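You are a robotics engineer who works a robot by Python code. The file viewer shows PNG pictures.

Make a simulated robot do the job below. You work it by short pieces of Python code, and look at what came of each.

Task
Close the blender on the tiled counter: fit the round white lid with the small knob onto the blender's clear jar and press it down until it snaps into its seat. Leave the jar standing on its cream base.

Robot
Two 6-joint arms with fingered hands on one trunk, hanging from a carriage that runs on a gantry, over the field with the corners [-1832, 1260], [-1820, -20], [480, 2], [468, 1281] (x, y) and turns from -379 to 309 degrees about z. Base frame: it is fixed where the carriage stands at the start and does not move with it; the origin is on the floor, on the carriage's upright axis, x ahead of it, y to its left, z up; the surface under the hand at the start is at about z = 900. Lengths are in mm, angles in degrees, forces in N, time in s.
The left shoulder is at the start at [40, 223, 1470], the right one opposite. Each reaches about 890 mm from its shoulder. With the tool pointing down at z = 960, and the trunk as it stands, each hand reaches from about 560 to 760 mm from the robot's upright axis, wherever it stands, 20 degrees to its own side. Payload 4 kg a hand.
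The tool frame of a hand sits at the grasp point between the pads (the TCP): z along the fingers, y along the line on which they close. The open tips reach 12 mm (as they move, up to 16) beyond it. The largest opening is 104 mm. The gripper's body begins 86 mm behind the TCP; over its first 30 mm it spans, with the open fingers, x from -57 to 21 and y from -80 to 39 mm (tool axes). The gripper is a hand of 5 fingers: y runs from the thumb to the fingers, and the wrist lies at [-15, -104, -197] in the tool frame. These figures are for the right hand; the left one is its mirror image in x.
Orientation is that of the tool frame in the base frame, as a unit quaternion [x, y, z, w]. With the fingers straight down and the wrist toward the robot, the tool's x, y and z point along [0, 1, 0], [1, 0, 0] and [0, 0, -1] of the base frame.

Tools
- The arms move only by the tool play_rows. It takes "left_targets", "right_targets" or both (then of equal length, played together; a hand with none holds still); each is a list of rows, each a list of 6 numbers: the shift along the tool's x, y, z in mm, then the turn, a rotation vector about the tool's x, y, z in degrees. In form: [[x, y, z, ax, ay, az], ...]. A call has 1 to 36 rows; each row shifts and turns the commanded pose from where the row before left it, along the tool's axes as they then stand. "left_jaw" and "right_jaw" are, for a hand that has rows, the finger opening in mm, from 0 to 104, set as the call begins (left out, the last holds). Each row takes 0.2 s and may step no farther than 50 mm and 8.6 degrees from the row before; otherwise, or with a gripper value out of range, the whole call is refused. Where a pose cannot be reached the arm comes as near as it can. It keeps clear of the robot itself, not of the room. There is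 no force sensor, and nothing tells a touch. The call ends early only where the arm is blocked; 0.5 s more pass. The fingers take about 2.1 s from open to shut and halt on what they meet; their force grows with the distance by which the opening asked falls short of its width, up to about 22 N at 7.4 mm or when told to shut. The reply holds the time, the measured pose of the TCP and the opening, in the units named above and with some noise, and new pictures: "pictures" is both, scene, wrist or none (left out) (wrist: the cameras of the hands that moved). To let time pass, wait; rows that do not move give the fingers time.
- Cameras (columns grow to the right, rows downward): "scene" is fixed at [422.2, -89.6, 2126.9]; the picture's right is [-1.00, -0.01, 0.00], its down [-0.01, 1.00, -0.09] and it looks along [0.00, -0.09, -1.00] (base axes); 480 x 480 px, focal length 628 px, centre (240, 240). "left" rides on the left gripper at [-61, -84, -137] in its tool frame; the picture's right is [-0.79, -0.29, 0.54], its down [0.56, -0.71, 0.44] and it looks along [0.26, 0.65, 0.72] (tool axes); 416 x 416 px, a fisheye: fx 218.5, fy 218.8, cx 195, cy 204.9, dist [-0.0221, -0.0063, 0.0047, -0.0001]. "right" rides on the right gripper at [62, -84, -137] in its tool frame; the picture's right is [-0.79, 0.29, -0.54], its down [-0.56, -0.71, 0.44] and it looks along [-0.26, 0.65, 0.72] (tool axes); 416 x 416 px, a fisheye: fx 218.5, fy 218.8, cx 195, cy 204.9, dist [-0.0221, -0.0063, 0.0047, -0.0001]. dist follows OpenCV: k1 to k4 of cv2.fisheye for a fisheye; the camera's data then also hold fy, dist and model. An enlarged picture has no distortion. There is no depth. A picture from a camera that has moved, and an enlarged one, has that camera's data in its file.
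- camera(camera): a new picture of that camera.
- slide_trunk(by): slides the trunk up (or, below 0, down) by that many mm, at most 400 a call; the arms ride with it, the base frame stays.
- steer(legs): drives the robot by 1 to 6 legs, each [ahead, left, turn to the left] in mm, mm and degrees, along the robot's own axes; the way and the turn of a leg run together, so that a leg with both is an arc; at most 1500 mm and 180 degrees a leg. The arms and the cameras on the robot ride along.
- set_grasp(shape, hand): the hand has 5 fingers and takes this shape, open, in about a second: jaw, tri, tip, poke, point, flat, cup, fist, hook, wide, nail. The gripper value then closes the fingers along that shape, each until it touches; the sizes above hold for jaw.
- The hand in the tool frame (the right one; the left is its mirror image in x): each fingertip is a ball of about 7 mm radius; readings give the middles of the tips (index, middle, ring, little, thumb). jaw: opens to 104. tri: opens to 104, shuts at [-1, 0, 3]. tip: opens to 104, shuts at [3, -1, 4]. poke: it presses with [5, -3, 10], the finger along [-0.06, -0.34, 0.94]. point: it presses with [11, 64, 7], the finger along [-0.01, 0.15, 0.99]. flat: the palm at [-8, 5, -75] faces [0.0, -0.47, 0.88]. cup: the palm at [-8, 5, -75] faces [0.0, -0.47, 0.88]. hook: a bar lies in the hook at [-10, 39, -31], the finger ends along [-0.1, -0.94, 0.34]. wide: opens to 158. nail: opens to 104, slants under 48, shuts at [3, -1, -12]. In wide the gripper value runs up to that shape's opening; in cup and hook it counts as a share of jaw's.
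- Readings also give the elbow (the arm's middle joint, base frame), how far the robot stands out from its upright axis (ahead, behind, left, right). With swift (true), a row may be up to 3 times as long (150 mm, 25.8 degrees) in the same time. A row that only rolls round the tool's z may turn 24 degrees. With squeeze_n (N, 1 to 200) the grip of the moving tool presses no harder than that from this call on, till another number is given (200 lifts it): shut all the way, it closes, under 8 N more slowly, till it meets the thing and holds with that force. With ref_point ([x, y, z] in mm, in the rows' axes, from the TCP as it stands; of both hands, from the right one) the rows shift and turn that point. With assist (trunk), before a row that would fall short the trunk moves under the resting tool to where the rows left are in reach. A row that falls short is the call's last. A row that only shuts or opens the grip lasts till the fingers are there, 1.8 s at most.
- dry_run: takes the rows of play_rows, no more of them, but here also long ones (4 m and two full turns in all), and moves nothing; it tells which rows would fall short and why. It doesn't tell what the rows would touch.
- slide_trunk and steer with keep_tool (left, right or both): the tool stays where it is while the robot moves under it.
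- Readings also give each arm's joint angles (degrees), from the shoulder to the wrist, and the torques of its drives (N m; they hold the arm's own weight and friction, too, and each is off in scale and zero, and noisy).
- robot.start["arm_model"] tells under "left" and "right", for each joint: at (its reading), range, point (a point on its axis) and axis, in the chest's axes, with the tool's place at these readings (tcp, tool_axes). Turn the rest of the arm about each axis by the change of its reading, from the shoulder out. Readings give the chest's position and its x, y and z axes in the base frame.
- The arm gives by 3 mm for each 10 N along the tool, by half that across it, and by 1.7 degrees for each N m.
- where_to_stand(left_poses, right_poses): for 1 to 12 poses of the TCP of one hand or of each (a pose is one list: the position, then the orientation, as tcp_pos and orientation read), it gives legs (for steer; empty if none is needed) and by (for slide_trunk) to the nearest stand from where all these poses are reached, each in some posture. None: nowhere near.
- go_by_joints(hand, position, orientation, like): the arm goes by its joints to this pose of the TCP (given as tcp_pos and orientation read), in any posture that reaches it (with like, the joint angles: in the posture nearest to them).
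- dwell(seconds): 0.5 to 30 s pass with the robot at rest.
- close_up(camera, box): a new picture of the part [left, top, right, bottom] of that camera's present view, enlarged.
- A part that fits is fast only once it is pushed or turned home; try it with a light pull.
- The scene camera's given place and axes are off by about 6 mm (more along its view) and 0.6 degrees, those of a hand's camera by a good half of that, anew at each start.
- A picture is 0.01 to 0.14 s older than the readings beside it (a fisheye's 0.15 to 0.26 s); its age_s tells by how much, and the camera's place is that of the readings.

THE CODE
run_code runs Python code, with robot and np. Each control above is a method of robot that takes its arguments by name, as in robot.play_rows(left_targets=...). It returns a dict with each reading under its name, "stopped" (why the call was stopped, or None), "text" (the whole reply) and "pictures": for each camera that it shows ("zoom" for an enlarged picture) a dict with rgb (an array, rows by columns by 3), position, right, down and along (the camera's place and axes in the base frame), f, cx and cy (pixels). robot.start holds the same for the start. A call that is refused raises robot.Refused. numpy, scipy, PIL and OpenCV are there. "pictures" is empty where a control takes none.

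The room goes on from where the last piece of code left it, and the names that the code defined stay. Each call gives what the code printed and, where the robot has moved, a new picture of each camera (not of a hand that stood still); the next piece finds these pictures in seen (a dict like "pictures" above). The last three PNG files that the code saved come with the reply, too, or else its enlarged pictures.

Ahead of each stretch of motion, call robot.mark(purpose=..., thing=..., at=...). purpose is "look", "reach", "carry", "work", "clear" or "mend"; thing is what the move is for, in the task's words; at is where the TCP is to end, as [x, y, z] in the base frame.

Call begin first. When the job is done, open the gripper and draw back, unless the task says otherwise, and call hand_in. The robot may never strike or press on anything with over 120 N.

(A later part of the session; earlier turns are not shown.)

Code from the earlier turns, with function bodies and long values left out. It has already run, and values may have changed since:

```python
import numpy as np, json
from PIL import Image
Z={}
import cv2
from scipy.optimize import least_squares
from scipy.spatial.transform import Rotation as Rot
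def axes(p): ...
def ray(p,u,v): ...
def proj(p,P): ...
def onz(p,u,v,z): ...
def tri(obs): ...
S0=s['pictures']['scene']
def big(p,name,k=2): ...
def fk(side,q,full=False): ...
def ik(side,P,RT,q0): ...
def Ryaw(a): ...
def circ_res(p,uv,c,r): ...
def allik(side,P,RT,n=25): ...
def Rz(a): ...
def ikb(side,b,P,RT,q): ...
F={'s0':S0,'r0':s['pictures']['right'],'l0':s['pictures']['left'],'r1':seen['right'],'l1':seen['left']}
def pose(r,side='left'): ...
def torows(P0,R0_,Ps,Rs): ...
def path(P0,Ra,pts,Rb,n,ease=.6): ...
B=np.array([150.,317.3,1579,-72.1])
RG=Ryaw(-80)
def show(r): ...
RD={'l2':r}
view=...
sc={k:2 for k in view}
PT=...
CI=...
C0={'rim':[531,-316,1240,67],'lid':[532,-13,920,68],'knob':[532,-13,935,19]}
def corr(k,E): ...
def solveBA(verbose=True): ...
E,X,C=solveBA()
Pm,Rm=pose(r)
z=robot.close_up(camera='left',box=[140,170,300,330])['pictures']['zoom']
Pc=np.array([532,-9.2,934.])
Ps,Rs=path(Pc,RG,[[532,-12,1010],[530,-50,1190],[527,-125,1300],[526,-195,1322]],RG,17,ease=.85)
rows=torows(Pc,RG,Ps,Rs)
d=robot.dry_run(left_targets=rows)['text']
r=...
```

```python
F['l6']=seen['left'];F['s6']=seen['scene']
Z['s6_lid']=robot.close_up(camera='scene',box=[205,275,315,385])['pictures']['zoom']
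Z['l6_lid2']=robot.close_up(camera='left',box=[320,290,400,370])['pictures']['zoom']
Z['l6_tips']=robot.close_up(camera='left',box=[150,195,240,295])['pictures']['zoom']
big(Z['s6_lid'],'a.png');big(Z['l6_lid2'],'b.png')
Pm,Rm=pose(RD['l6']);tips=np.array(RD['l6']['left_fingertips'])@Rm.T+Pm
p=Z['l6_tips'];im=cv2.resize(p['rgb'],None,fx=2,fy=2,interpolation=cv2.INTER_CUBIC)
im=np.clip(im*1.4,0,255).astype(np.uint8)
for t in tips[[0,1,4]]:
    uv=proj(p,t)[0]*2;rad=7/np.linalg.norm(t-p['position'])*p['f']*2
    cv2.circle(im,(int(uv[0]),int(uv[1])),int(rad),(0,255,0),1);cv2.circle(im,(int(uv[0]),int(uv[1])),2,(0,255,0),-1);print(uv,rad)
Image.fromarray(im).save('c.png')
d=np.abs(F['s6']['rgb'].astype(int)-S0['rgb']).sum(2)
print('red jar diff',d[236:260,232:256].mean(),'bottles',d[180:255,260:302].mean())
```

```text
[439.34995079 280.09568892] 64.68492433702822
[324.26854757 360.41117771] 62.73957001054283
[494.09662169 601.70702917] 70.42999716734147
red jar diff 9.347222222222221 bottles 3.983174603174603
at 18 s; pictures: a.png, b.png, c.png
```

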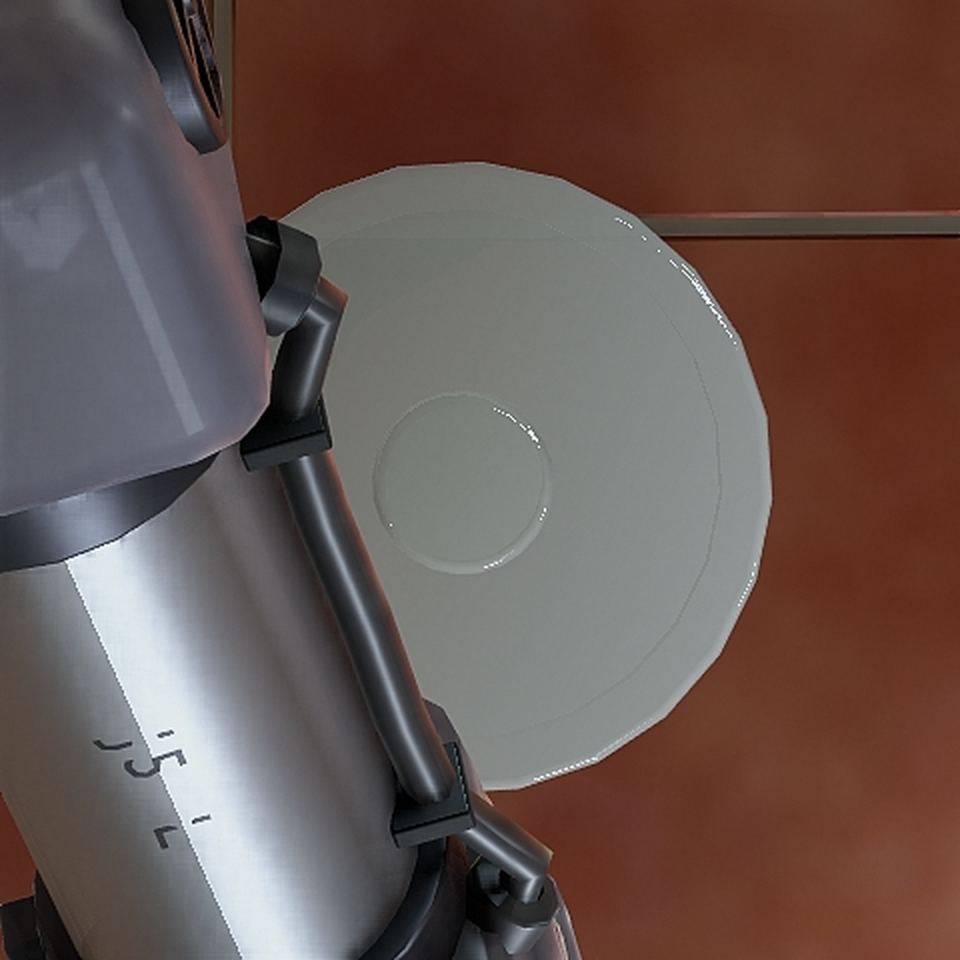

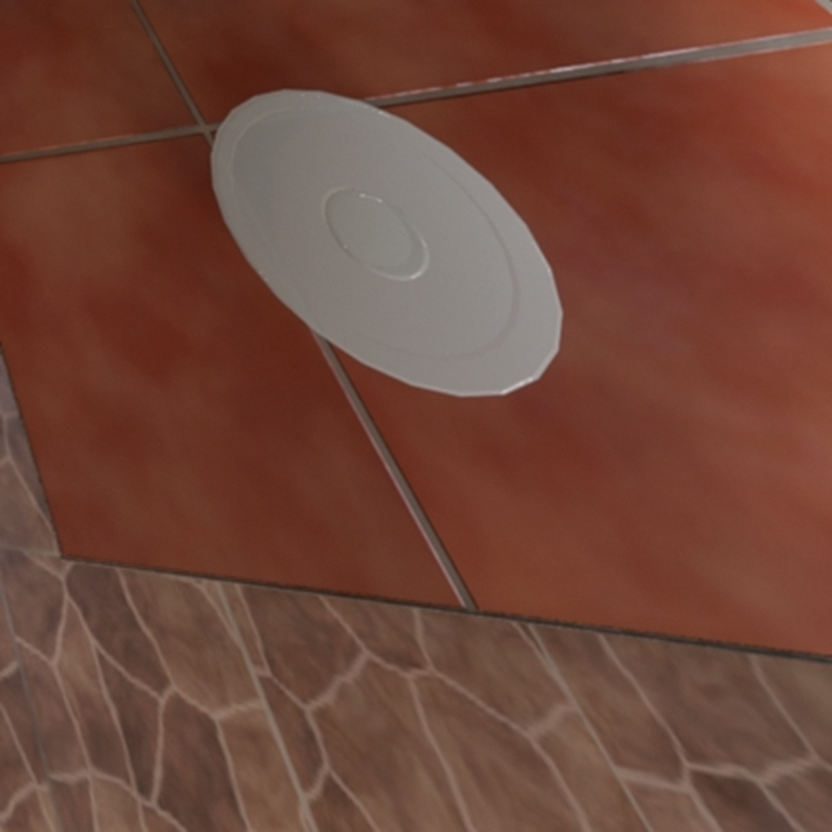

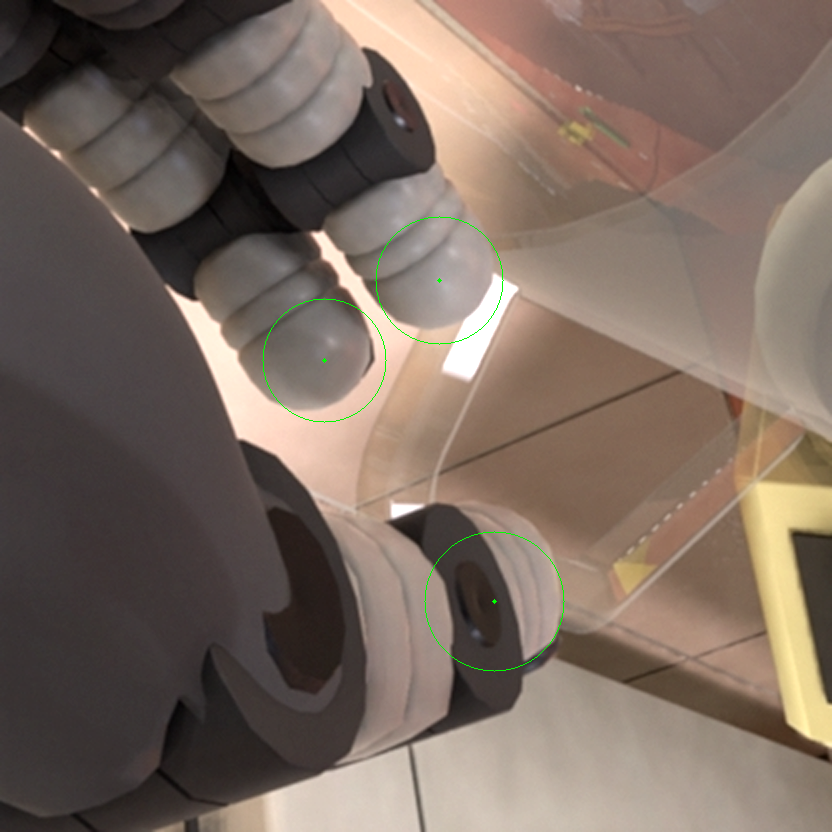

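```python
for k,rr in(('l2_rim','l2'),('l3_lid','l3'),('l4','l4'),('l5','l5'),('l6_tips','l6')):
    Pm,Rm=pose(RD[rr]);print(k,np.round(Rm.T@(Z[k]['position']-Pm),1),np.round(axes(Z[k])@Rm,4).tolist())
def toolcam(p):
    q=dict(p);q['position']=np.array([-61.,-84,-137]);A=np.mean([axes(Z[k])@pose(RD[rr])[1] for k,rr in(('l2_rim','l2'),('l3_lid','l3'),('l4','l4'),('l5','l5'),('l6_tips','l6'))],0)
    q['right'],q['down'],q['along']=A;return q
tiles=[]
for k,rr in(('l2_rim','l2'),('l3_lid','l3'),('l4','l4'),('l6_tips','l6')):
    p=toolcam(Z[k]);tips=np.array(RD[rr]['left_fingertips'])
    c=proj(p,(tips[0]+tips[1])/2)[0];S=22/190*p['f'];m=240/S
    M=np.array([[m,0,240-m*(c[0]-.5)-.5],[0,m,240-m*(c[1]-.5)-.5]])
    im=np.clip(cv2.warpAffine(p['rgb'],M,(480,480),flags=cv2.INTER_CUBIC)*1.3,0,255).astype(np.uint8)
    for t in tips[[0,1]]:
        uv=(proj(p,t)[0]-c)*m+240;rad=7/np.linalg.norm(t-p['position'])*p['f']*m
        cv2.circle(im,(int(uv[0]),int(uv[1])),int(rad),(0,255,0),1);cv2.circle(im,(int(uv[0]),int(uv[1])),2,(0,255,0),-1)
    tiles.append(im)
Image.fromarray(np.vstack([np.hstack(tiles[:2]),np.hstack(tiles[2:])])).save('a.png')
```

```text
l2_rim [ -61.2  -83.5 -136.6] [[-0.789, -0.2876, 0.5428], [0.558, -0.7051, 0.4376], [0.2569, 0.6481, 0.7169]]
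l3_lid [ -60.6  -84.5 -137.7] [[-0.7901, -0.2885, 0.5409], [0.5569, -0.7066, 0.4365], [0.2563, 0.6461, 0.7189]]
l4 [ -62.   -84.6 -137. ] [[-0.7891, -0.2883, 0.5424], [0.558, -0.7057, 0.4366], [0.2568, 0.6472, 0.7178]]
l5 [ -62.5  -86.1 -136.9] [[-0.79, -0.2863, 0.5422], [0.5567, -0.7054, 0.4389], [0.2568, 0.6486, 0.7166]]
l6_tips [ -63.2  -84.6 -137.3] [[-0.7873, -0.2923, 0.5428], [0.5614, -0.7038, 0.4351], [0.2548, 0.6474, 0.7183]]
at 18 s; pictures: a.png
```

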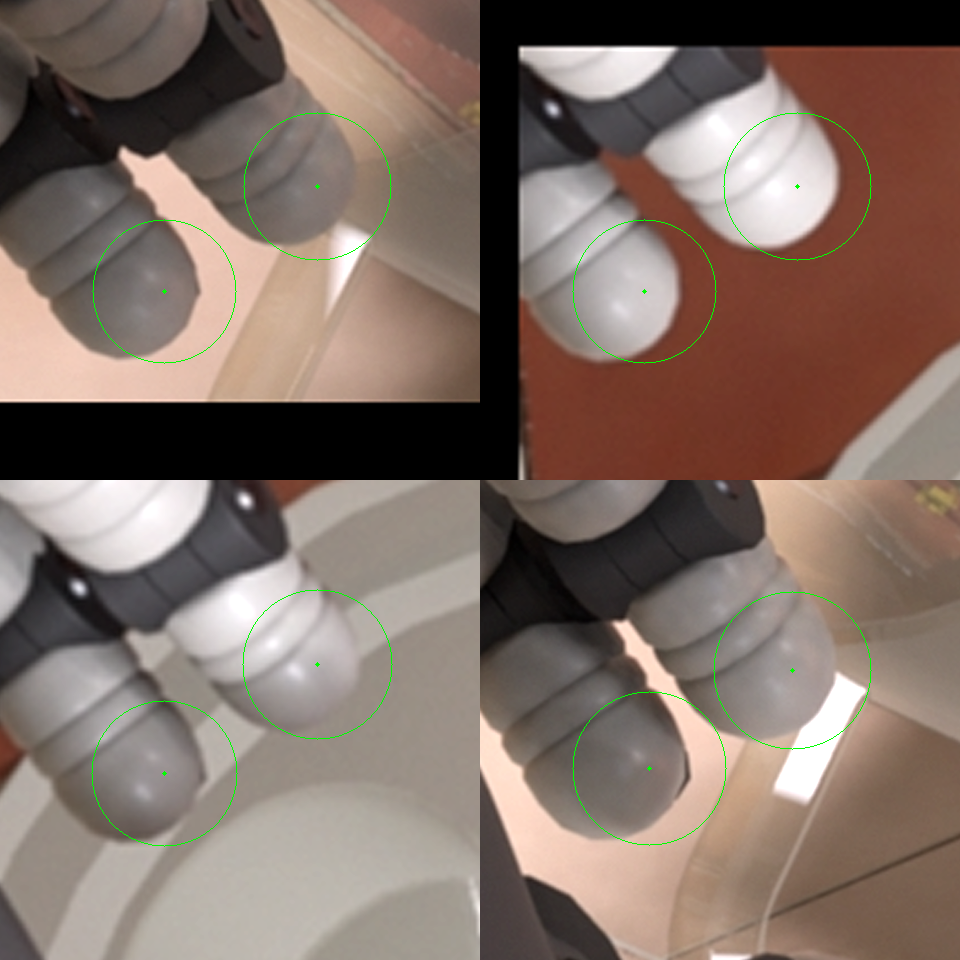

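```python
view.update(s6_lid='s',l6_lid2='l6',l6_rim='l6',l6_lid='l6',r6='r1')
sc.update(s6_lid=2,l6_lid2=2,l6_rim=2,l6_lid=2,r6=2)
PT['T1']['l6_lid2']=(205,128);PT['C1']['l6_lid2']=(63,556);PT['C3']['l6_lid2']=(472,609)
PT['T2']['l6_rim']=(798,721);PT['hub']['l6_rim']=(516,627);PT['hub']['l6_lid']=(557,285);PT['W1']['l6_rim']=(122,372)
PT['Pa']['l6_lid']=(684,432);PT['Pb']['l6_lid']=(699,536);PT['Pc']['l6_lid']=(495,504);PT['Pd']['l6_lid']=(476,411)
PT['hub']['r6']=(500,692);PT['W1']['r6']=(601,427)
CI['rim']['l6_rim']=[(380,216),(440,226),(490,270),(513,330),(495,420),(440,500),(380,552),(310,583),(270,250),(210,295)]
CI['rim']['r6']=[(320,352),(255,375),(440,368),(540,418),(582,475),(500,525)]
CI['lid2']={'s6_lid':[(485,163),(398,167),(560,178),(700,270),(766,415),(772,497),(720,654),(663,717),(520,789)],'l6_lid2':[(283,89),(215,135),(213,185),(265,280),(360,360),(460,395),(540,378),(563,315),(505,200),(385,107)]}
CI['knob2']={'s6_lid':[(373,482),(463,392),(552,482),(463,574)],'l6_lid2':[(345,187),(324,210),(400,212),(360,263),(410,278)]}
C0['lid2']=[380,-20,914,69];C0['knob2']=[380,-20,938,19]
NOM=np.array([-61.4,-84.4,-137.]);AT=axes(toolcam(Z['l4']))
import inspect
def tipres(e):
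    # apparent shift (mm, image right/down) of a fingertip caused by the mount error e
    t=np.array([1.5,30,4.]);c0=AT@(t-NOM)
    c1=Rot.from_rotvec(np.radians(e[3:])).as_matrix().T@(c0-e[:3])
    d=(c1[:2]/c1[2]-c0[:2]/c0[2])*c0[2]-np.array([-3.0,-0.9])
    return [(.8*d[0]-.6*d[1])/.7,(.6*d[0]+.8*d[1])/1.5]
def solveBA(verbose=True):
    vs=['s','l','r']+sorted(set(view.values())-{'s'})
    sig={v:np.array([.6,.6,.6,.08,.08,.08]) for v in vs}
    sig['s']=np.array([6,6,10,.6,.6,.6]);sig['l']=sig['r']=np.array([2.5,2.5,2.5,.35,.35,.35])
    pn=list(PT);cn=list(CI)
    x0=np.r_[np.zeros(6*len(vs)),np.concatenate([tri([(Z[k],u/sc[k],v/sc[k]) for k,(u,v) in PT[n].items()])[0] for n in pn]),np.concatenate([C0[c] for c in cn])]
    def un(x):
        E={v:x[6*i:6*i+6] for i,v in enumerate(vs)};o=6*len(vs)
        X={n:x[o+3*i:o+3*i+3] for i,n in enumerate(pn)};o+=3*len(pn)
        return E,X,{n:x[o+4*i:o+4*i+4] for i,n in enumerate(cn)}
    def f(x,lab=None):
        E,X,C=un(x);cams={k:corr(k,E) for k in view};res=tipres(E['l'])
        if lab is not None: lab+=['tip']*2
        for a,b in(('lid','lid2'),('knob','knob2')):
            res+=list((C[a][2:]-C[b][2:])/.3);lab is not None and lab.extend([b]*2)
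        for v in vs: res+=list(E[v]/sig[v]);lab is not None and lab.extend([v]*6)
        for n in pn:
            for k,uv in PT[n].items():
                res+=list((proj(cams[k],X[n])[0]*sc[k]-uv)/(2. if sc[k]==2 else 1.));lab is not None and lab.extend([n+k]*2)
        for n in cn:
            c=C[n]
            for k,uvs in CI[n].items():
                p=cams[k];uv=np.array(uvs,float);D=np.c_[(uv[:,0]/sc[k]-p['cx'])/p['f'],(uv[:,1]/sc[k]-p['cy'])/p['f'],np.ones(len(uv))]@axes(p)
                P=p['position']+D*((c[2]-p['position'][2])/D[:,2:]);d=P[:,:2]-c[:2];nn=d/np.linalg.norm(d,axis=1)[:,None]
                Q=np.c_[c[:2]+nn*c[3],np.full(len(uv),c[2])];T=np.c_[-nn[:,1],nn[:,0],np.zeros(len(uv))]
                a=proj(p,Q)*sc[k];t=proj(p,Q+T*.5)*sc[k]-a;t/=np.linalg.norm(t,axis=1)[:,None]
                res+=list(((uv[:,0]-a[:,0])*t[:,1]-(uv[:,1]-a[:,1])*t[:,0])/3.);lab is not None and lab.extend([n+k]*len(uv))
        return np.array(res)
    o=least_squares(f,x0,loss='soft_l1',x_scale='jac');lab=[];res=f(o.x,lab)
    cov=np.linalg.inv(o.jac.T@o.jac);sd=un(np.sqrt(np.diag(cov)));E,X,C=un(o.x)
    if verbose:
        print('rms',np.sqrt(np.mean(res**2)),res[:2],[(l,float(round(a,1))) for l,a in zip(lab,res) if abs(a)>2])
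        for v in vs: print(v,np.round(E[v],2),np.round(sd[0][v],2))
        for n in pn: print(n,np.round(X[n],1))
        for n in cn: print(n,np.round(C[n],1),np.round(sd[2][n],1))
    return E,X,C
E,X,C=solveBA()
def tcp_from_cam(p):
    U,_,Vt=np.linalg.svd(axes(p).T@AT);Rm=U@Vt;return p['position']-Rm@NOM,Rm
for k in('l4','l5'):
    Pm,Rm=tcp_from_cam(Z[k]);print(k,np.round(Pm,1),[np.round(Rm.T@(C[n][:3]-Pm),1) for n in('lid','knob','kbot')])
```

```text
rms 0.6340518360239331 [0.64289051 0.59427894] [('l4', 2.3), ('l6', 2.6), ('W1l6_rim', 2.6), ('rims_jar', -2.0), ('knobl3_knob', -2.0), ('knobl4', 2.1)]
s [-1.09 -2.04 -0.2  -0.4   0.53  0.43] [2.95 3.17 2.86 0.16 0.16 0.22]
l [ 1.48  0.36  3.48 -0.13  0.18  0.38] [1.08 1.14 1.89 0.14 0.17 0.14]
r [ 0.65  1.11  0.19  0.03 -0.05  0.05] [1.53 1.56 1.89 0.18 0.13 0.16]
l0 [-0.14  0.11  0.08 -0.01 -0.03  0.04] [0.61 0.6  0.59 0.07 0.08 0.08]
l1 [ 0.24  0.12 -0.03 -0.02  0.12 -0.02] [0.64 0.58 0.58 0.06 0.1  0.07]
l2 [-0.07 -0.37 -0.62  0.06 -0.04 -0.  ] [0.5  0.64 0.74 0.08 0.07 0.06]
l3 [-0.19 -1.08 -0.07  0.    0.01 -0.02] [0.48 0.67 0.56 0.08 0.07 0.08]
l4 [ 0.28  0.15  1.4   0.    0.01 -0.01] [0.52 0.57 0.88 0.08 0.08 0.08]
l6 [-0.38  1.59 -0.   -0.05 -0.03  0.03] [0.57 0.89 0.53 0.08 0.07 0.07]
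r0 [ 0.03  0.07 -0.07 -0.01 -0.02  0.01] [0.58 0.58 0.59 0.07 0.07 0.07]
r1 [ 0.01 -0.01  0.08  0.01  0.01 -0.01] [0.59 0.58 0.59 0.07 0.07 0.07]
T1 [431.2 -74.4 899.8]
T2 [ 432.4 -274.3  897.8]
C1 [626.3 123.4 901.4]
C2 [629.5 -72.9 895.7]
C3 [430.4 121.5 903.1]
T3 [126.9 -77.  891.3]
hub [ 522.4 -312.3 1041.9]
Pa [ 500.4 -241.3 1002.7]
Pb [ 516.5 -205.8  964. ]
Pc [ 606.4 -246.1  963.9]
Pd [ 590.9 -282.7 1002.2]
W1 [ 633.5 -459.3 1165. ]
rim [ 522.2 -312.2 1250.2   64.9] [1.3 1.3 2.1 0.3]
lid [530.1  -8.9 912.4  69.2] [0.9 1.1 2.2 0.3]
knob [530.2  -8.8 937.2  19.3] [0.9 1.1 2.2 0.2]
kbot [530.2  -9.1 918.5  18.2] [1.1 1.2 2.6 0.4]
lid2 [379.1 -20.9 912.4  69.2] [1.  1.1 2.3 0.3]
knob2 [379.4 -21.1 937.2  19.4] [1.  1.1 2.2 0.2]
l4 [530.9  -8.3 935. ] [array([-0.8,  0.4, 22.6]), array([-0.7,  0.4, -2.2]), array([-0.7,  0.7, 16.5])]
l5 [531.2  -8.6 933.2] [array([-1.1, -0. , 20.9]), array([-1.,  0., -4.]), array([-1.1,  0.3, 14.8])]
at 18 s; pictures: none, as the robot has not moved
```

```python
robot.mark(purpose='mend',thing='round white lid',at=[378,-21,931])
Pc,Rc=tcp_from_cam(Z['l6_tips']);print(Pc)
Ps,Rs=path(Pc,Rc,[[480,-105,1265],[400,-35,1110],[378,-21,966]],RG,14,ease=.7)
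rows=torows(Pc,Rc,Ps,Rs)
print(np.round(Ps));print(np.round(np.linalg.norm(np.array(rows)[:,:3],axis=1)))
q=np.array(r['left_joint angles'])
for P,R in zip(Ps[::3],Rs[::3]):
    q,e,pts=ikb('left',B,P,R,q);print(np.round(P),np.round(q),round(e,1),np.round(pts[3]),np.round(pts[5]))
d=robot.dry_run(left_targets=rows)['text'];print(d)
```

```text
[ 524.68451555 -192.3028614  1322.44149683]
[[ 519. -181. 1316.]
 [ 511. -162. 1306.]
 [ 500. -139. 1292.]
 [ 486. -114. 1273.]
 [ 468.  -90. 1248.]
 [ 449.  -69. 1217.]
 [ 429.  -54. 1181.]
 [ 411.  -42. 1143.]
 [ 398.  -34. 1103.]
 [ 389.  -29. 1066.]
 [ 384.  -25. 1032.]
 [ 381.  -23. 1002.]
 [ 379.  -22.  980.]
 [ 378.  -21.  966.]]
[14. 23. 29. 35. 39. 42. 44. 44. 42. 39. 35. 29. 22. 14.]
[ 519. -181. 1316.] [  33.  -11.    0.  104.   -6. -100.   -8.] 0.0 [ 377.  127. 1314.] [ 516.  -75. 1513.]
[ 486. -114. 1273.] [ 20. -17.   0. 117. -12. -99. -13.] 0.0 [ 320.  184. 1280.] [ 483.   -8. 1470.]
[ 429.  -54. 1181.] [  0. -23.   0. 121. -12. -85. -18.] 18.1 [ 256.  276. 1262.] [ 448.   52. 1375.]
[ 389.  -29. 1066.] [-11. -23.   0. 110.  -9. -62. -18.] 23.9 [ 236.  338. 1263.] [ 415.   78. 1255.]
[379. -22. 980.] [-13. -23.   0.  94. -14. -44. -14.] 3.9 [ 233.  348. 1264.] [ 380.   84. 1176.]
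left hand would fall short: row 4, 5, 6, 7, 8, 9, 10, 11, 12, 13, 14 (row 4: the arm would meet the robot's body; short by 36.0 mm and 0.0 degrees; no clear posture reaches the last pose from here; it does with the tool turned by [12.0, -9.0, 0.0] degrees about the base axes; with assist the robot looks for a place from which the rows are in reach)
left fingertips at the last pose, as now bent (base frame): [[377.0, -40.0, 961.0], [394.0, -37.0, 961.0], [405.0, -11.0, 1020.0], [420.0, -5.0, 1027.0], [378.0, -4.0, 962.0]]
at 18 s; pictures: scene
```

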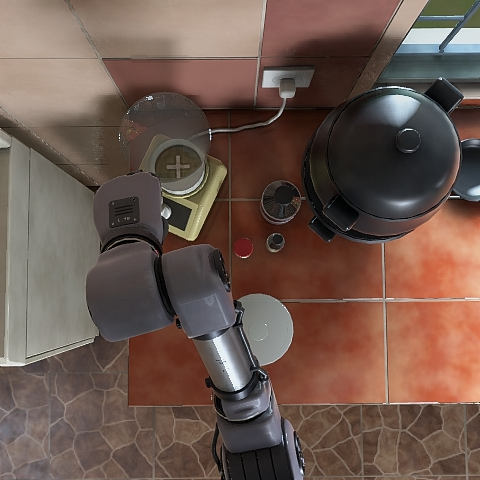

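```python
for yaw in(-120,-135):
    RG2=Ryaw(yaw)
    Ps,Rs=path(Pc,Rc,[[505,-100,1255],[432,-35,1100],[380,-20,966]],RG2,14,ease=.7)
    rows=torows(Pc,Rc,Ps,Rs)
    print(yaw,np.round(np.linalg.norm(np.array(rows)[:,:3],axis=1)),np.round(np.array(rows)[:,5],1))
    q=np.array(r['left_joint angles'])
    for P,R in zip(Ps[1::2],Rs[1::2]):
        q,e,pts=ikb('left',B,P,R,q);print(np.round(P),np.round(q),round(e,1),np.round(pts[3]),np.round(pts[5]))
    print(robot.dry_run(left_targets=rows+[[0,0,36,0,0,0]])['text'])
```

```text
-120 [14. 23. 29. 34. 37. 41. 43. 44. 43. 39. 34. 29. 22. 14.] [1.3 2.  2.6 3.1 3.5 3.7 3.8 3.8 3.7 3.5 3.1 2.6 2.  1.3]
[ 520. -161. 1303.] [  30.   -9.    0.  108.   -2. -101.  -10.] 0.0 [ 382.  145. 1300.] [ 523.  -55. 1500.]
[ 509. -111. 1266.] [  20.   -7.    0.  117.    3. -101.  -15.] 0.0 [ 377.  197. 1268.] [ 523.   -6. 1463.]
[ 483.  -67. 1207.] [  8.  -8.   0. 122.   7. -96. -22.] 0.0 [ 353.  261. 1245.] [ 510.   35. 1404.]
[ 447.  -41. 1132.] [ -2. -11.   0. 119.   9. -86. -33.] 0.0 [ 318.  311. 1240.] [ 487.   56. 1329.]
[ 414.  -29. 1058.] [ -7. -12.   0. 110.  13. -76. -44.] 0.0 [ 301.  335. 1242.] [ 466.   63. 1256.]
[ 392.  -23. 1000.] [ -8. -12.   0. 101.  16. -68. -52.] 0.0 [ 300.  339. 1242.] [ 453.   64. 1197.]
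[380. -20. 966.] [ -7. -12.   0.  94.  18. -64. -57.] 0.0 [ 302.  336. 1241.] [ 445.   63. 1163.]
left hand would fall short: row 10, 11, 12, 13, 14 (row 10: the arm would meet the robot's body; short by 24.0 mm and 2.0 degrees; another posture of the arm reaches the last pose; with assist the robot looks for a place from which the rows are in reach)
left fingertips at the last pose, as now bent (base frame): [[368.0, -32.0, 925.0], [383.0, -41.0, 925.0], [409.0, -28.0, 984.0], [424.0, -33.0, 991.0], [392.0, -6.0, 926.0]]
-135 [14. 23. 29. 34. 37. 41. 43. 44. 43. 39. 34. 29. 22. 14.] [1.7 2.8 3.6 4.3 4.8 5.1 5.3 5.3 5.1 4.8 4.3 3.6 2.8 1.7]
[ 520. -161. 1303.] [  30.   -9.    0.  108.   -1. -102.  -11.] 0.0 [ 385.  145. 1300.] [ 525.  -55. 1500.]
[ 509. -111. 1266.] [  20.   -6.    0.  117.    7. -102.  -16.] 0.0 [ 386.  198. 1268.] [ 529.   -7. 1463.]
[ 483.  -67. 1207.] [  8.  -5.   0. 122.  13. -98. -25.] 0.0 [ 371.  262. 1244.] [ 520.   32. 1404.]
[ 447.  -41. 1132.] [ -1.  -7.   0. 118.  17. -89. -38.] 0.0 [ 341.  309. 1237.] [ 501.   49. 1329.]
[ 414.  -29. 1058.] [ -4.  -9.   0. 109.  20. -81. -52.] 0.0 [ 325.  327. 1238.] [ 484.   51. 1256.]
[ 392.  -23. 1000.] [ -4.  -9.   0.  98.  23. -76. -63.] 0.0 [ 323.  326. 1238.] [ 471.   47. 1197.]
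[380. -20. 966.] [ -3.  -9.   0.  91.  25. -73. -69.] 0.0 [ 325.  320. 1238.] [ 464.   43. 1163.]
every row is in reach
left fingertips at the last pose, as now bent (base frame): [[366.0, -28.0, 925.0], [378.0, -40.0, 925.0], [406.0, -34.0, 984.0], [419.0, -44.0, 991.0], [396.0, -8.0, 926.0]]
at 18 s; pictures: scene
```

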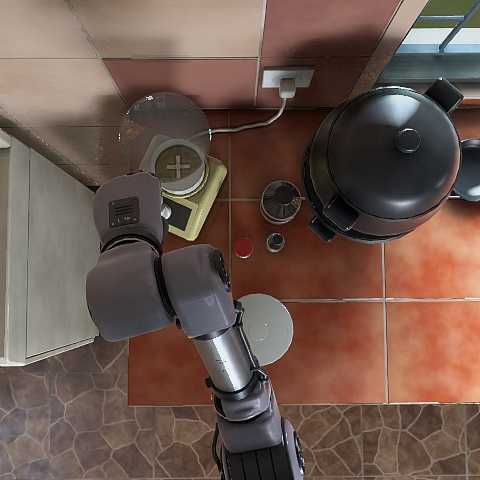

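```python
RG2=Ryaw(-140)
tgt=np.array([379.3,-21,962])-RG2@np.array([1.2,0,0])
Ps,Rs=path(Pc,Rc,[[507,-100,1255],[434,-35,1100],tgt],RG2,14,ease=.7)
rows=torows(Pc,Rc,Ps,Rs)
d=robot.dry_run(left_targets=rows+[[0,0,33,0,0,0]])['text'];print(d)
if d.startswith('every row'):
    robot.mark(purpose='mend',thing='round white lid',at=[378.5,-20,931])
    r=robot.play_rows(left_targets=rows,left_jaw=56);show(r)
    Z['l7']=robot.close_up(camera='left',box=[150,180,310,340])['pictures']['zoom'];RD['l7']=r
    Z['l7_far']=robot.close_up(camera='left',box=[60,10,280,230])['pictures']['zoom']
    big(Z['l7'],'a.png');big(Z['l7_far'],'b.png');print(tcp_from_cam(Z['l7'])[0],tgt)
```

```text
every row is in reach
left fingertips at the last pose, as now bent (base frame): [[364.0, -27.0, 924.0], [375.0, -40.0, 924.0], [403.0, -36.0, 983.0], [416.0, -47.0, 990.0], [395.0, -10.0, 925.0]]
{'stopped': None, 'clock': 21.5, 'left_tcp_pos': [381.0, -20.2, 960.4], 'left_orientation': [0.906, -0.424, 0.004, 0.002], 'left_finger_gap': 54.6, 'left_shape': 'tri', 'left_fingertips': [[-8.5, 35.0, 4.0], [9.9, 35.0, 3.9], [26.0, -7.1, -55.0], [41.6, -10.1, -61.8], [-0.8, -36.4, 3.0]], 'left_joint angles': [-1.7, -8.5, 0.0, 89.0, 26.8, -74.4, -73.8], 'left_joint torques': [9.99, -2.88, -0.13, 5.52, -0.13, 0.28, 0.05], 'left_elbow': [333.0, 313.5, 1238.8], "left joints allow a turn about the tool's z of": [80.0, -10.0], 'chest position': [150.0, 317.5, 1578.8]}
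[380.3825653  -20.70515417 960.9919677 ] [378.52865487 -20.08074667 962.        ]
at 21 s; pictures: scene, left, a.png, b.png
```

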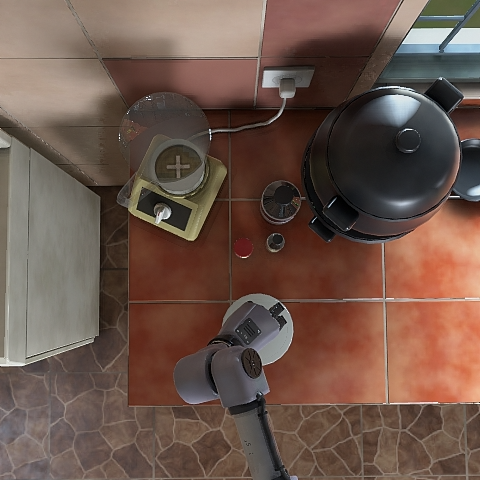

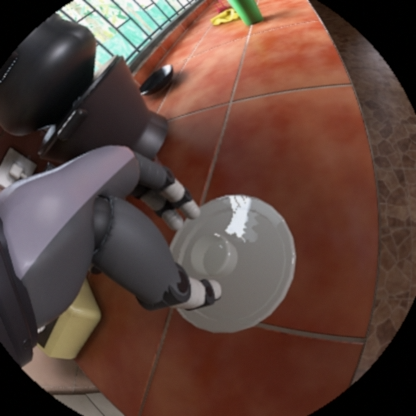

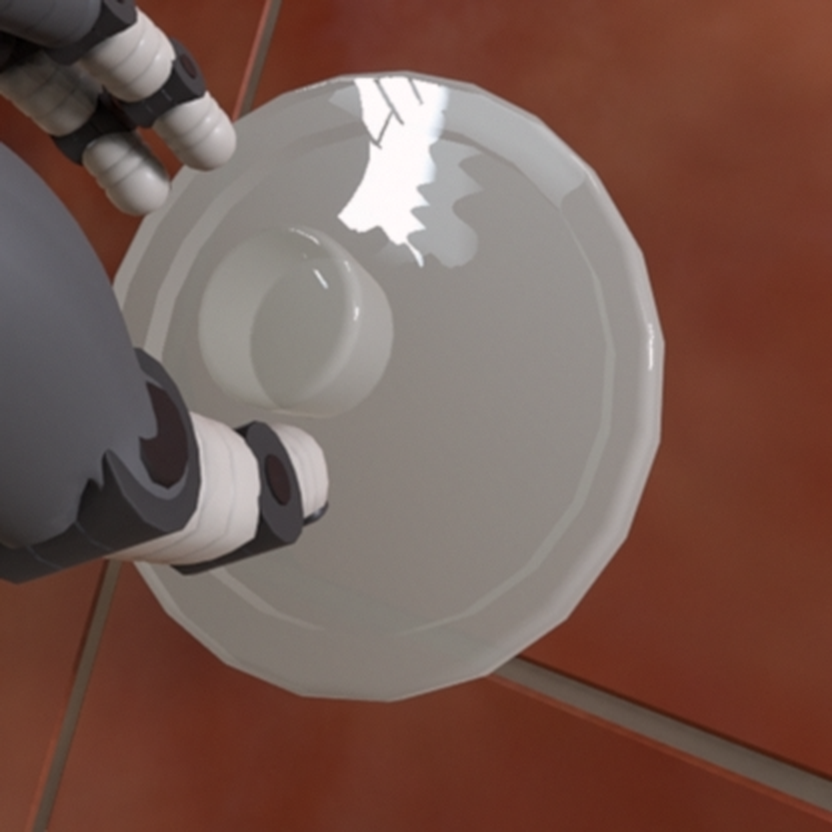

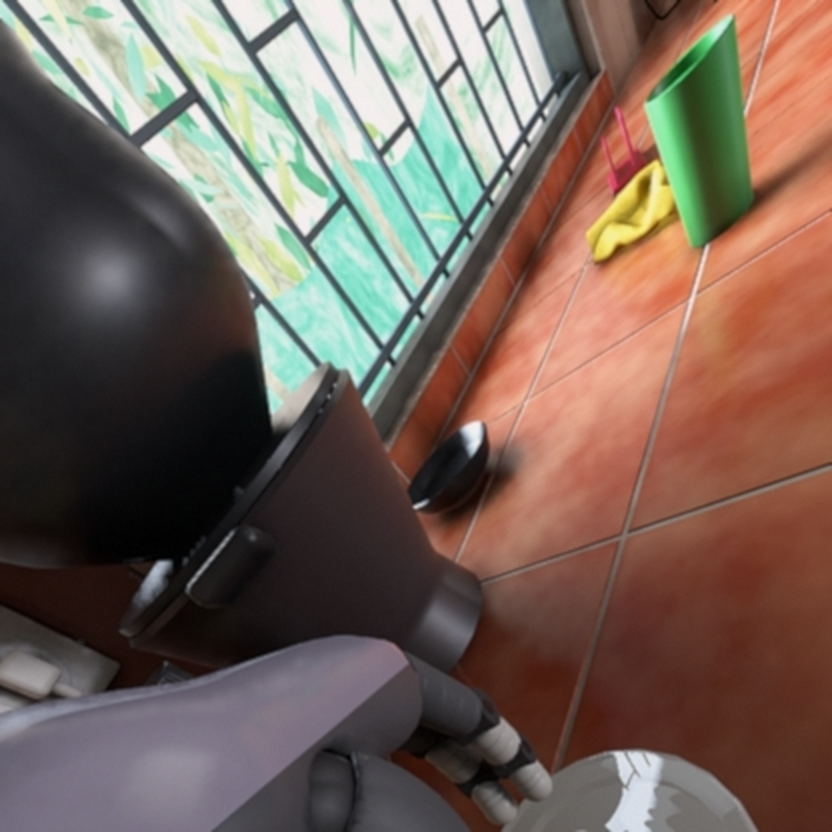

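```python
view.update(l7='l7',l7_far='l7');sc.update(l7=2,l7_far=2)
PT['T3']['l7_far']=(623,536)
CI['lid2']['l7']=[(405,70),(340,75),(475,86),(540,117),(595,171),(640,250),(664,345),(661,440),(628,535),(568,617),(487,675),(392,701),(303,695),(225,662),(165,612),(113,283)]
CI['knob2']['l7']=[(290,227),(235,250),(199,320),(215,380),(265,409),(335,243),(361,300),(340,370)]
CI['kbot2']={'l7':[(393,330),(383,292),(378,380),(345,412)]};C0['kbot2']=[379,-21,918.5,18.2]
CI.pop('kbot2')
E,X,C=solveBA()
def toolcam_c(p,E):
    q=dict(p);e=E['l'];q['position']=NOM+e[:3]@AT
    q['right'],q['down'],q['along']=Rot.from_rotvec(np.radians(e[3:])).as_matrix().T@AT;return q
def fit_lid(p,obs,tilt=False,x0=(0,0,0),verbose=True):
    # knob-top centre and tilt of the lid in the tool frame
    q=toolcam_c(p,E);th=np.linspace(0,2*np.pi,1441)
    geo={'lid':(C['lid'][3],C['knob'][2]-C['lid'][2]),'knob':(C['knob'][3],0),'kbot':(C['kbot'][3],C['knob'][2]-C['kbot'][2])}
    def f(x):
        Rl=Rot.from_rotvec(np.radians([x[3],x[4],0])).as_matrix();res=[]
        for n,uv in obs.items():
            rad,dz=geo[n];pts=proj(q,np.c_[rad*np.cos(th),rad*np.sin(th),np.full(len(th),dz)]@Rl.T+x[:3])*2
            for u in np.array(uv,float):
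                i=np.argmin(np.linalg.norm(pts[:-1]-u,axis=1));t=pts[i+1]-pts[i];t/=np.linalg.norm(t);d=u-pts[i];res.append((d[0]*t[1]-d[1]*t[0])/2.5)
        return np.r_[res,x[3:]/(10 if tilt else .2)]
    o=least_squares(f,np.r_[x0,0,0],loss='soft_l1')
    if verbose: print(np.round(o.x,2),'sd',np.round(np.sqrt(np.diag(np.linalg.inv(o.jac.T@o.jac))),2),'rms',round(float(np.sqrt(np.mean(o.fun**2))),2))
    return o.x
o7={'lid':CI['lid2']['l7'],'knob':CI['knob2']['l7'],'kbot':[(393,330),(383,292),(378,380),(345,412)]}
x7=fit_lid(Z['l7'],o7,x0=(0,0,25));fit_lid(Z['l7'],o7,True,x0=(0,0,25))
o4={n:CI[n]['l4'] for n in('lid','knob','kbot')}
x4=fit_lid(Z['l4'],o4);fit_lid(Z['l4'],o4,True)
Pm,Rm=tcp_from_cam(Z['l7']);print(Rm.T@(C['knob2'][:3]-Pm),Rot.from_matrix(Rm.T@RG2).as_rotvec(degrees=True))
```

```text
rms 0.626726157086124 [0.63889324 0.53799109] [('l3', -2.1), ('l6', 2.5), ('W1l6_rim', 2.5), ('rims_jar', -2.0), ('lidr_lid', -2.0), ('knobl3_knob', -2.0), ('knobl4', 2.0)]
s [-1.04 -2.29  0.03 -0.43  0.55  0.42] [2.8  3.11 2.7  0.16 0.15 0.21]
l [ 1.43  0.36  3.24 -0.15  0.21  0.38] [1.01 1.03 1.59 0.14 0.16 0.13]
r [ 0.58  1.05  0.11  0.01 -0.07  0.06] [1.49 1.54 1.83 0.17 0.13 0.16]
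l0 [-0.2   0.13  0.12 -0.01 -0.06  0.05] [0.63 0.6  0.6  0.07 0.09 0.09]
l1 [ 0.24  0.12 -0.01 -0.01  0.11 -0.02] [0.64 0.58 0.58 0.06 0.09 0.07]
l2 [-0.09 -0.43 -0.69  0.07 -0.04 -0.01] [0.49 0.67 0.76 0.08 0.07 0.06]
l3 [-0.19 -1.25 -0.18  0.    0.01 -0.02] [0.46 0.63 0.56 0.08 0.07 0.08]
l4 [ 0.25 -0.02  1.14  0.01  0.01 -0.01] [0.48 0.51 0.78 0.08 0.08 0.08]
l6 [-0.36  1.49 -0.02 -0.06 -0.03  0.02] [0.56 0.88 0.52 0.08 0.07 0.07]
l7 [ 0.08  0.22  0.1  -0.02  0.02  0.  ] [0.53 0.58 0.56 0.08 0.08 0.08]
r0 [ 0.01  0.05 -0.09 -0.   -0.02  0.01] [0.57 0.57 0.59 0.07 0.07 0.07]
r1 [ 0.02  0.01  0.1   0.    0.02 -0.01] [0.59 0.58 0.59 0.07 0.07 0.07]
T1 [430.8 -74.1 900.5]
T2 [ 432.  -273.9  898.2]
C1 [625.9 123.6 902. ]
C2 [629.  -72.7 896.4]
C3 [430.1 121.6 903.9]
T3 [129.  -77.  897.1]
hub [ 522.1 -311.9 1042.3]
Pa [ 500.1 -240.9 1003.1]
Pb [ 516.1 -205.4  964.4]
Pc [ 606.  -245.8  964.3]
Pd [ 590.5 -282.4 1002.4]
W1 [ 633.1 -458.9 1165.2]
rim [ 521.9 -311.9 1250.5   64.8] [1.2 1.1 1.9 0.3]
lid [529.7  -8.6 913.2  69.1] [0.7 0.9 2.  0.3]
knob [529.9  -8.6 937.7  19.3] [0.7 0.9 2.  0.1]
kbot [529.9  -8.9 919.   18.2] [0.9 1.  2.5 0.4]
lid2 [378.8 -20.7 913.2  69.2] [0.7 0.8 2.  0.3]
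knob2 [379.1 -20.8 937.6  19.3] [0.7 0.9 2.  0.2]
[-1.32  1.26 22.63 -0.18 -0.03] sd [0.21 0.22 0.5  0.28 0.19] rms 0.66
[-1.23  0.97 22.65 -1.12 -0.05] sd [0.26 0.25 0.46 0.52 0.5 ] rms 0.51
[-1.26 -0.68 -4.1   0.06  0.06] sd [0.22 0.2  0.4  0.2  0.2 ] rms 0.95
[-1.39 -0.54 -4.07  0.32  0.31] sd [0.28 0.26 0.4  0.56 0.62] rms 0.92
[-0.92497341  1.07280786 23.35476566] [-0.03880824 -0.41673214 -0.19231907]
at 21 s; pictures: none, as the robot has not moved
```

```python
robot.mark(purpose='mend',thing='round white lid',at=[378.3,-19.8,932])
dlt=np.array([-2.3,0.8,28.8,0,-0.3,0])
r=robot.play_rows(left_targets=[[float(v) for v in dlt*w] for w in(.3,.4,.22,.08)]);show(r)
Z['l8']=robot.close_up(camera='left',box=[140,170,300,330])['pictures']['zoom'];RD['l8']=r
big(Z['l8'],'a.png')
def overlay(p,x,name,extra=()):
    q=toolcam_c(p,E);th=np.linspace(0,2*np.pi,73);im=cv2.resize(p['rgb'],None,fx=2,fy=2,interpolation=cv2.INTER_CUBIC)
    Rl=Rot.from_rotvec(np.radians([x[3],x[4],0])).as_matrix()
    for rad,dz in((C['lid'][3],C['knob'][2]-C['lid'][2]),(C['knob'][3],0),(C['kbot'][3],C['knob'][2]-C['kbot'][2])):
        for u in proj(q,np.c_[rad*np.cos(th),rad*np.sin(th),np.full(len(th),dz)]@Rl.T+x[:3])*2: cv2.circle(im,(int(u[0]),int(u[1])),1,(0,255,0),-1)
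    Image.fromarray(im).save(name)
overlay(Z['l8'],np.array([1.0,.4,-6,0,0]),'b.png')
```

```text
{'stopped': None, 'clock': 22.7, 'left_tcp_pos': [377.7, -19.9, 930.2], 'left_orientation': [0.906, -0.423, 0.001, -0.002], 'left_finger_gap': 54.6, 'left_shape': 'tri', 'left_fingertips': [[-8.5, 35.0, 4.0], [9.9, 35.0, 3.9], [26.0, -7.1, -55.0], [41.6, -10.1, -61.8], [-0.8, -36.4, 3.0]], 'left_joint angles': [-0.3, -8.0, 0.0, 82.3, 27.9, -69.9, -75.9], 'left_joint torques': [10.2, -1.92, 0.1, 5.26, -0.04, 0.26, 0.01], 'left_elbow': [337.5, 307.4, 1239.2], "left joints allow a turn about the tool's z of": [110.0, -20.0], 'chest position': [150.0, 317.4, 1578.8]}
at 23 s; pictures: scene, left, a.png, b.png
```

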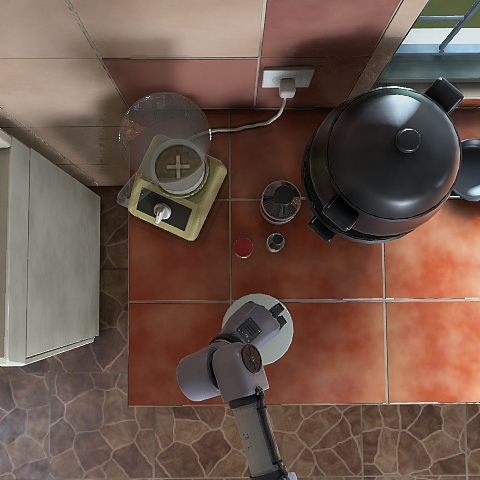

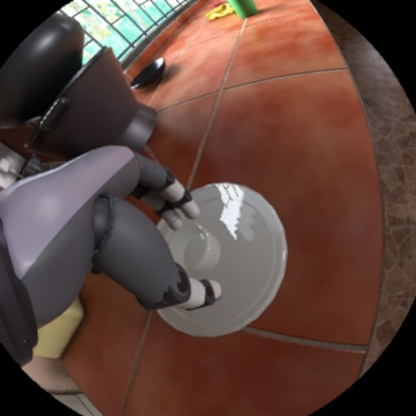

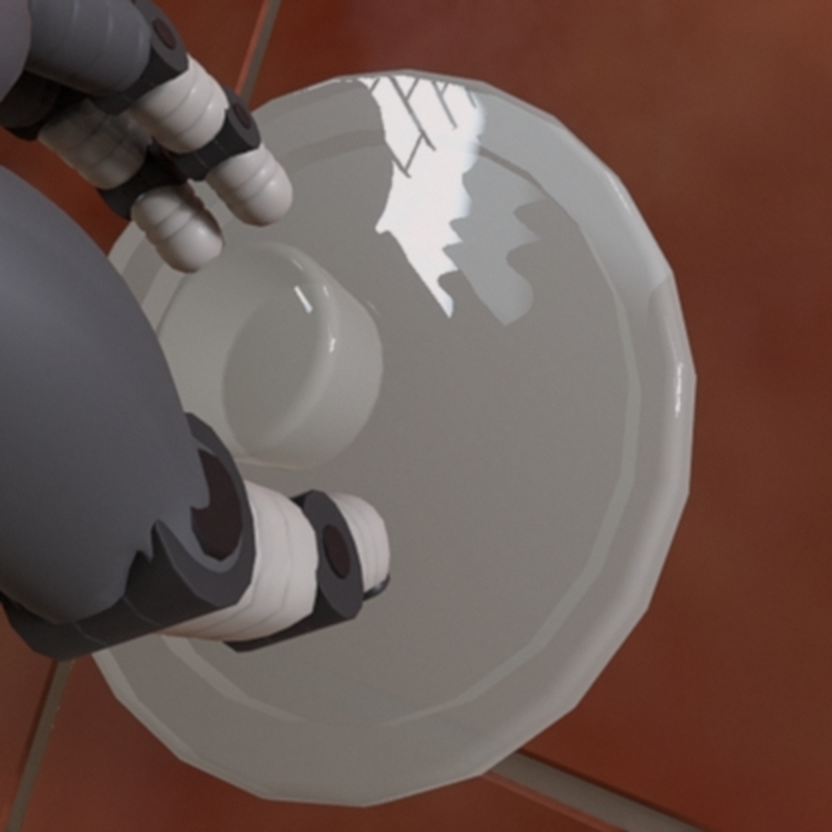

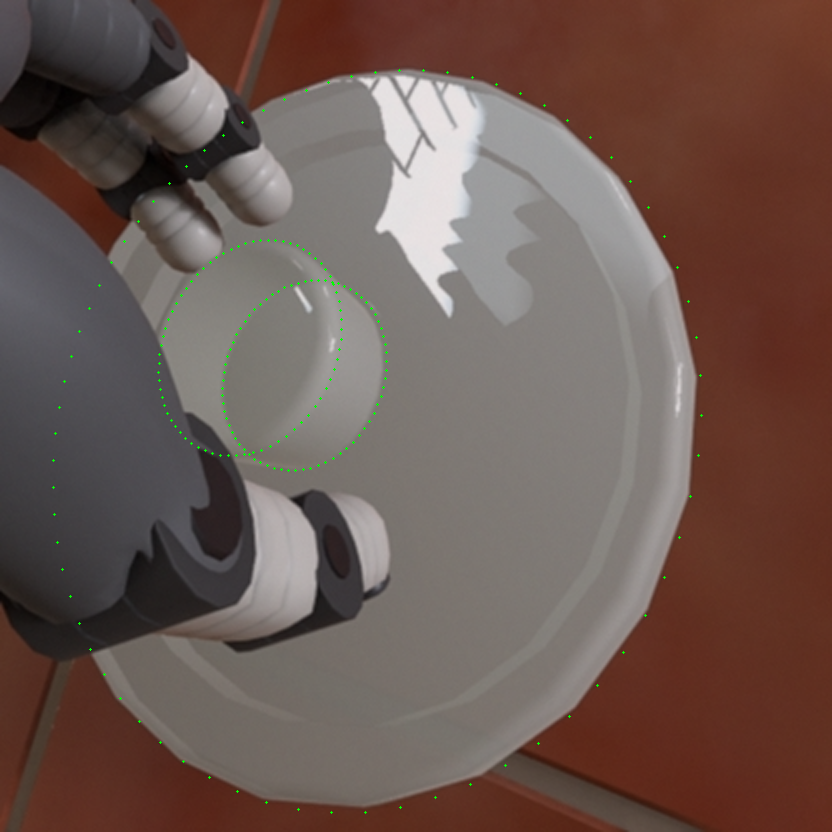

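```python
robot.mark(purpose='mend',thing='round white lid',at=[378,-20,931])
r=robot.play_rows(left_targets=[[0,0,0,0,0,0]]*5,left_jaw=33,squeeze_n=7);show(r)
Z['l9']=robot.close_up(camera='left',box=[140,170,300,330])['pictures']['zoom'];RD['l9']=r
overlay(Z['l9'],np.array([1.0,.4,-6,0,0]),'b.png')
```

```text
{'stopped': None, 'clock': 24.8, 'left_tcp_pos': [377.9, -20.1, 930.4], 'left_orientation': [0.906, -0.423, 0.001, -0.002], 'left_finger_gap': 32.2, 'left_shape': 'tri', 'left_fingertips': [[-7.9, 22.7, 4.2], [9.6, 22.5, 3.5], [27.3, -7.0, -63.0], [41.8, -8.2, -68.5], [0.6, -25.4, 3.1]], 'left_joint angles': [-0.3, -8.0, 0.0, 82.3, 27.8, -69.9, -75.9], 'left_joint torques': [9.57, -2.8, 0.0, 5.56, -0.2, 0.18, 0.01], 'left_elbow': [337.5, 307.4, 1239.2], "left joints allow a turn about the tool's z of": [110.0, -20.0], 'chest position': [150.0, 317.4, 1578.8]}
at 25 s; pictures: scene, left, b.png
```

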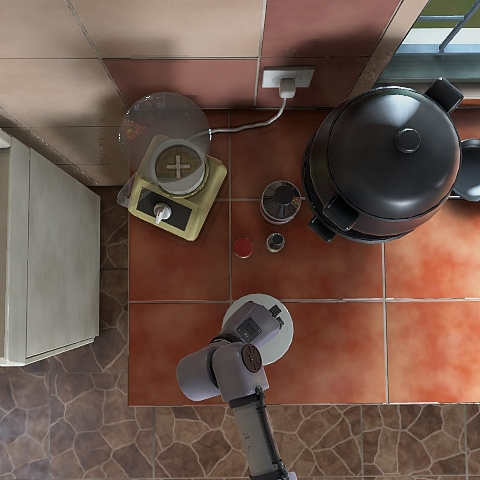

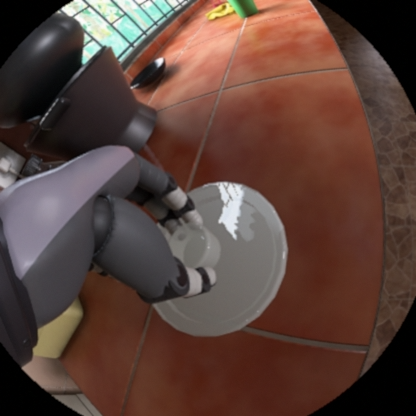

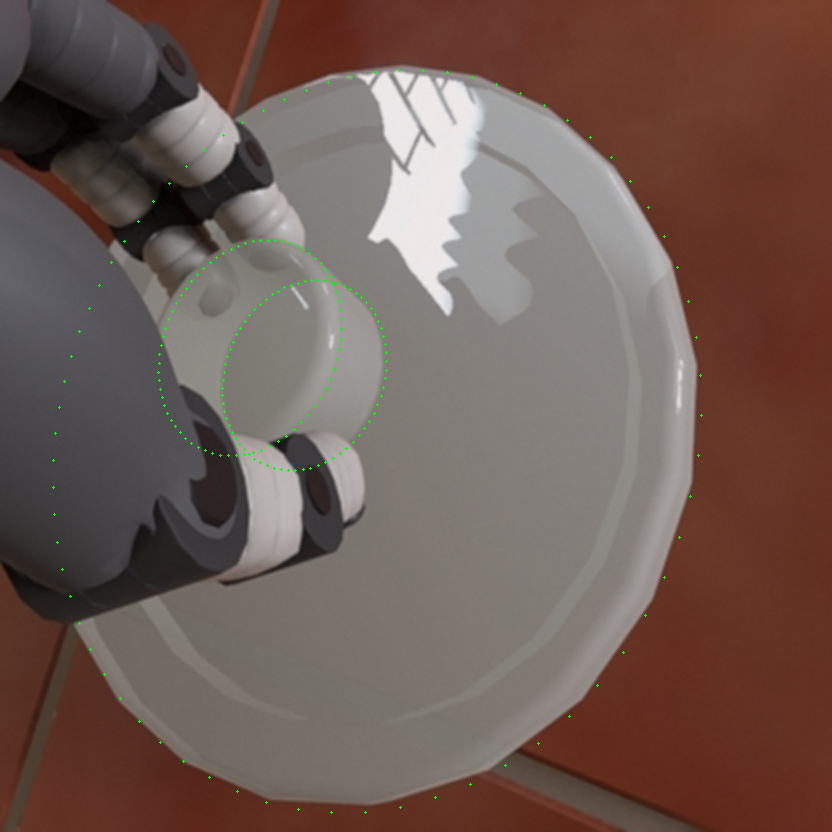

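```python
robot.mark(purpose='carry',thing='round white lid',at=[522,-312,1275])
r=robot.play_rows(left_targets=[[0,0,0,0,0,0],[0,0,0,0,0,0],[0,0,-4,0,0,0],[0,0,-8,0,0,0],[0,0,-10,0,0,0],[0,0,-8,0,0,0]],left_jaw=28,squeeze_n=7);show(r)
Z['l10']=robot.close_up(camera='left',box=[140,170,300,330])['pictures']['zoom'];RD['l10']=r
overlay(Z['l10'],np.array([1.0,.4,-6,0,0]),'b.png')
```

```text
{'stopped': None, 'clock': 26.3, 'left_tcp_pos': [379.8, -19.3, 962.4], 'left_orientation': [0.907, -0.422, 0.002, -0.002], 'left_finger_gap': 32.0, 'left_shape': 'tri', 'left_fingertips': [[-8.4, 21.1, 3.6], [9.6, 22.5, 3.5], [27.4, -5.6, -65.1], [43.0, -7.5, -70.1], [-0.8, -24.2, 3.1]], 'left_joint angles': [-1.8, -8.7, 0.0, 89.5, 26.3, -75.0, -73.3], 'left_joint torques': [9.6, -2.74, -0.18, 5.32, -0.08, 0.22, 0.04], 'left_elbow': [331.1, 312.7, 1236.6], "left joints allow a turn about the tool's z of": [70.0, -10.0], 'chest position': [150.1, 317.4, 1578.8]}
at 26 s; pictures: scene, left, b.png
```

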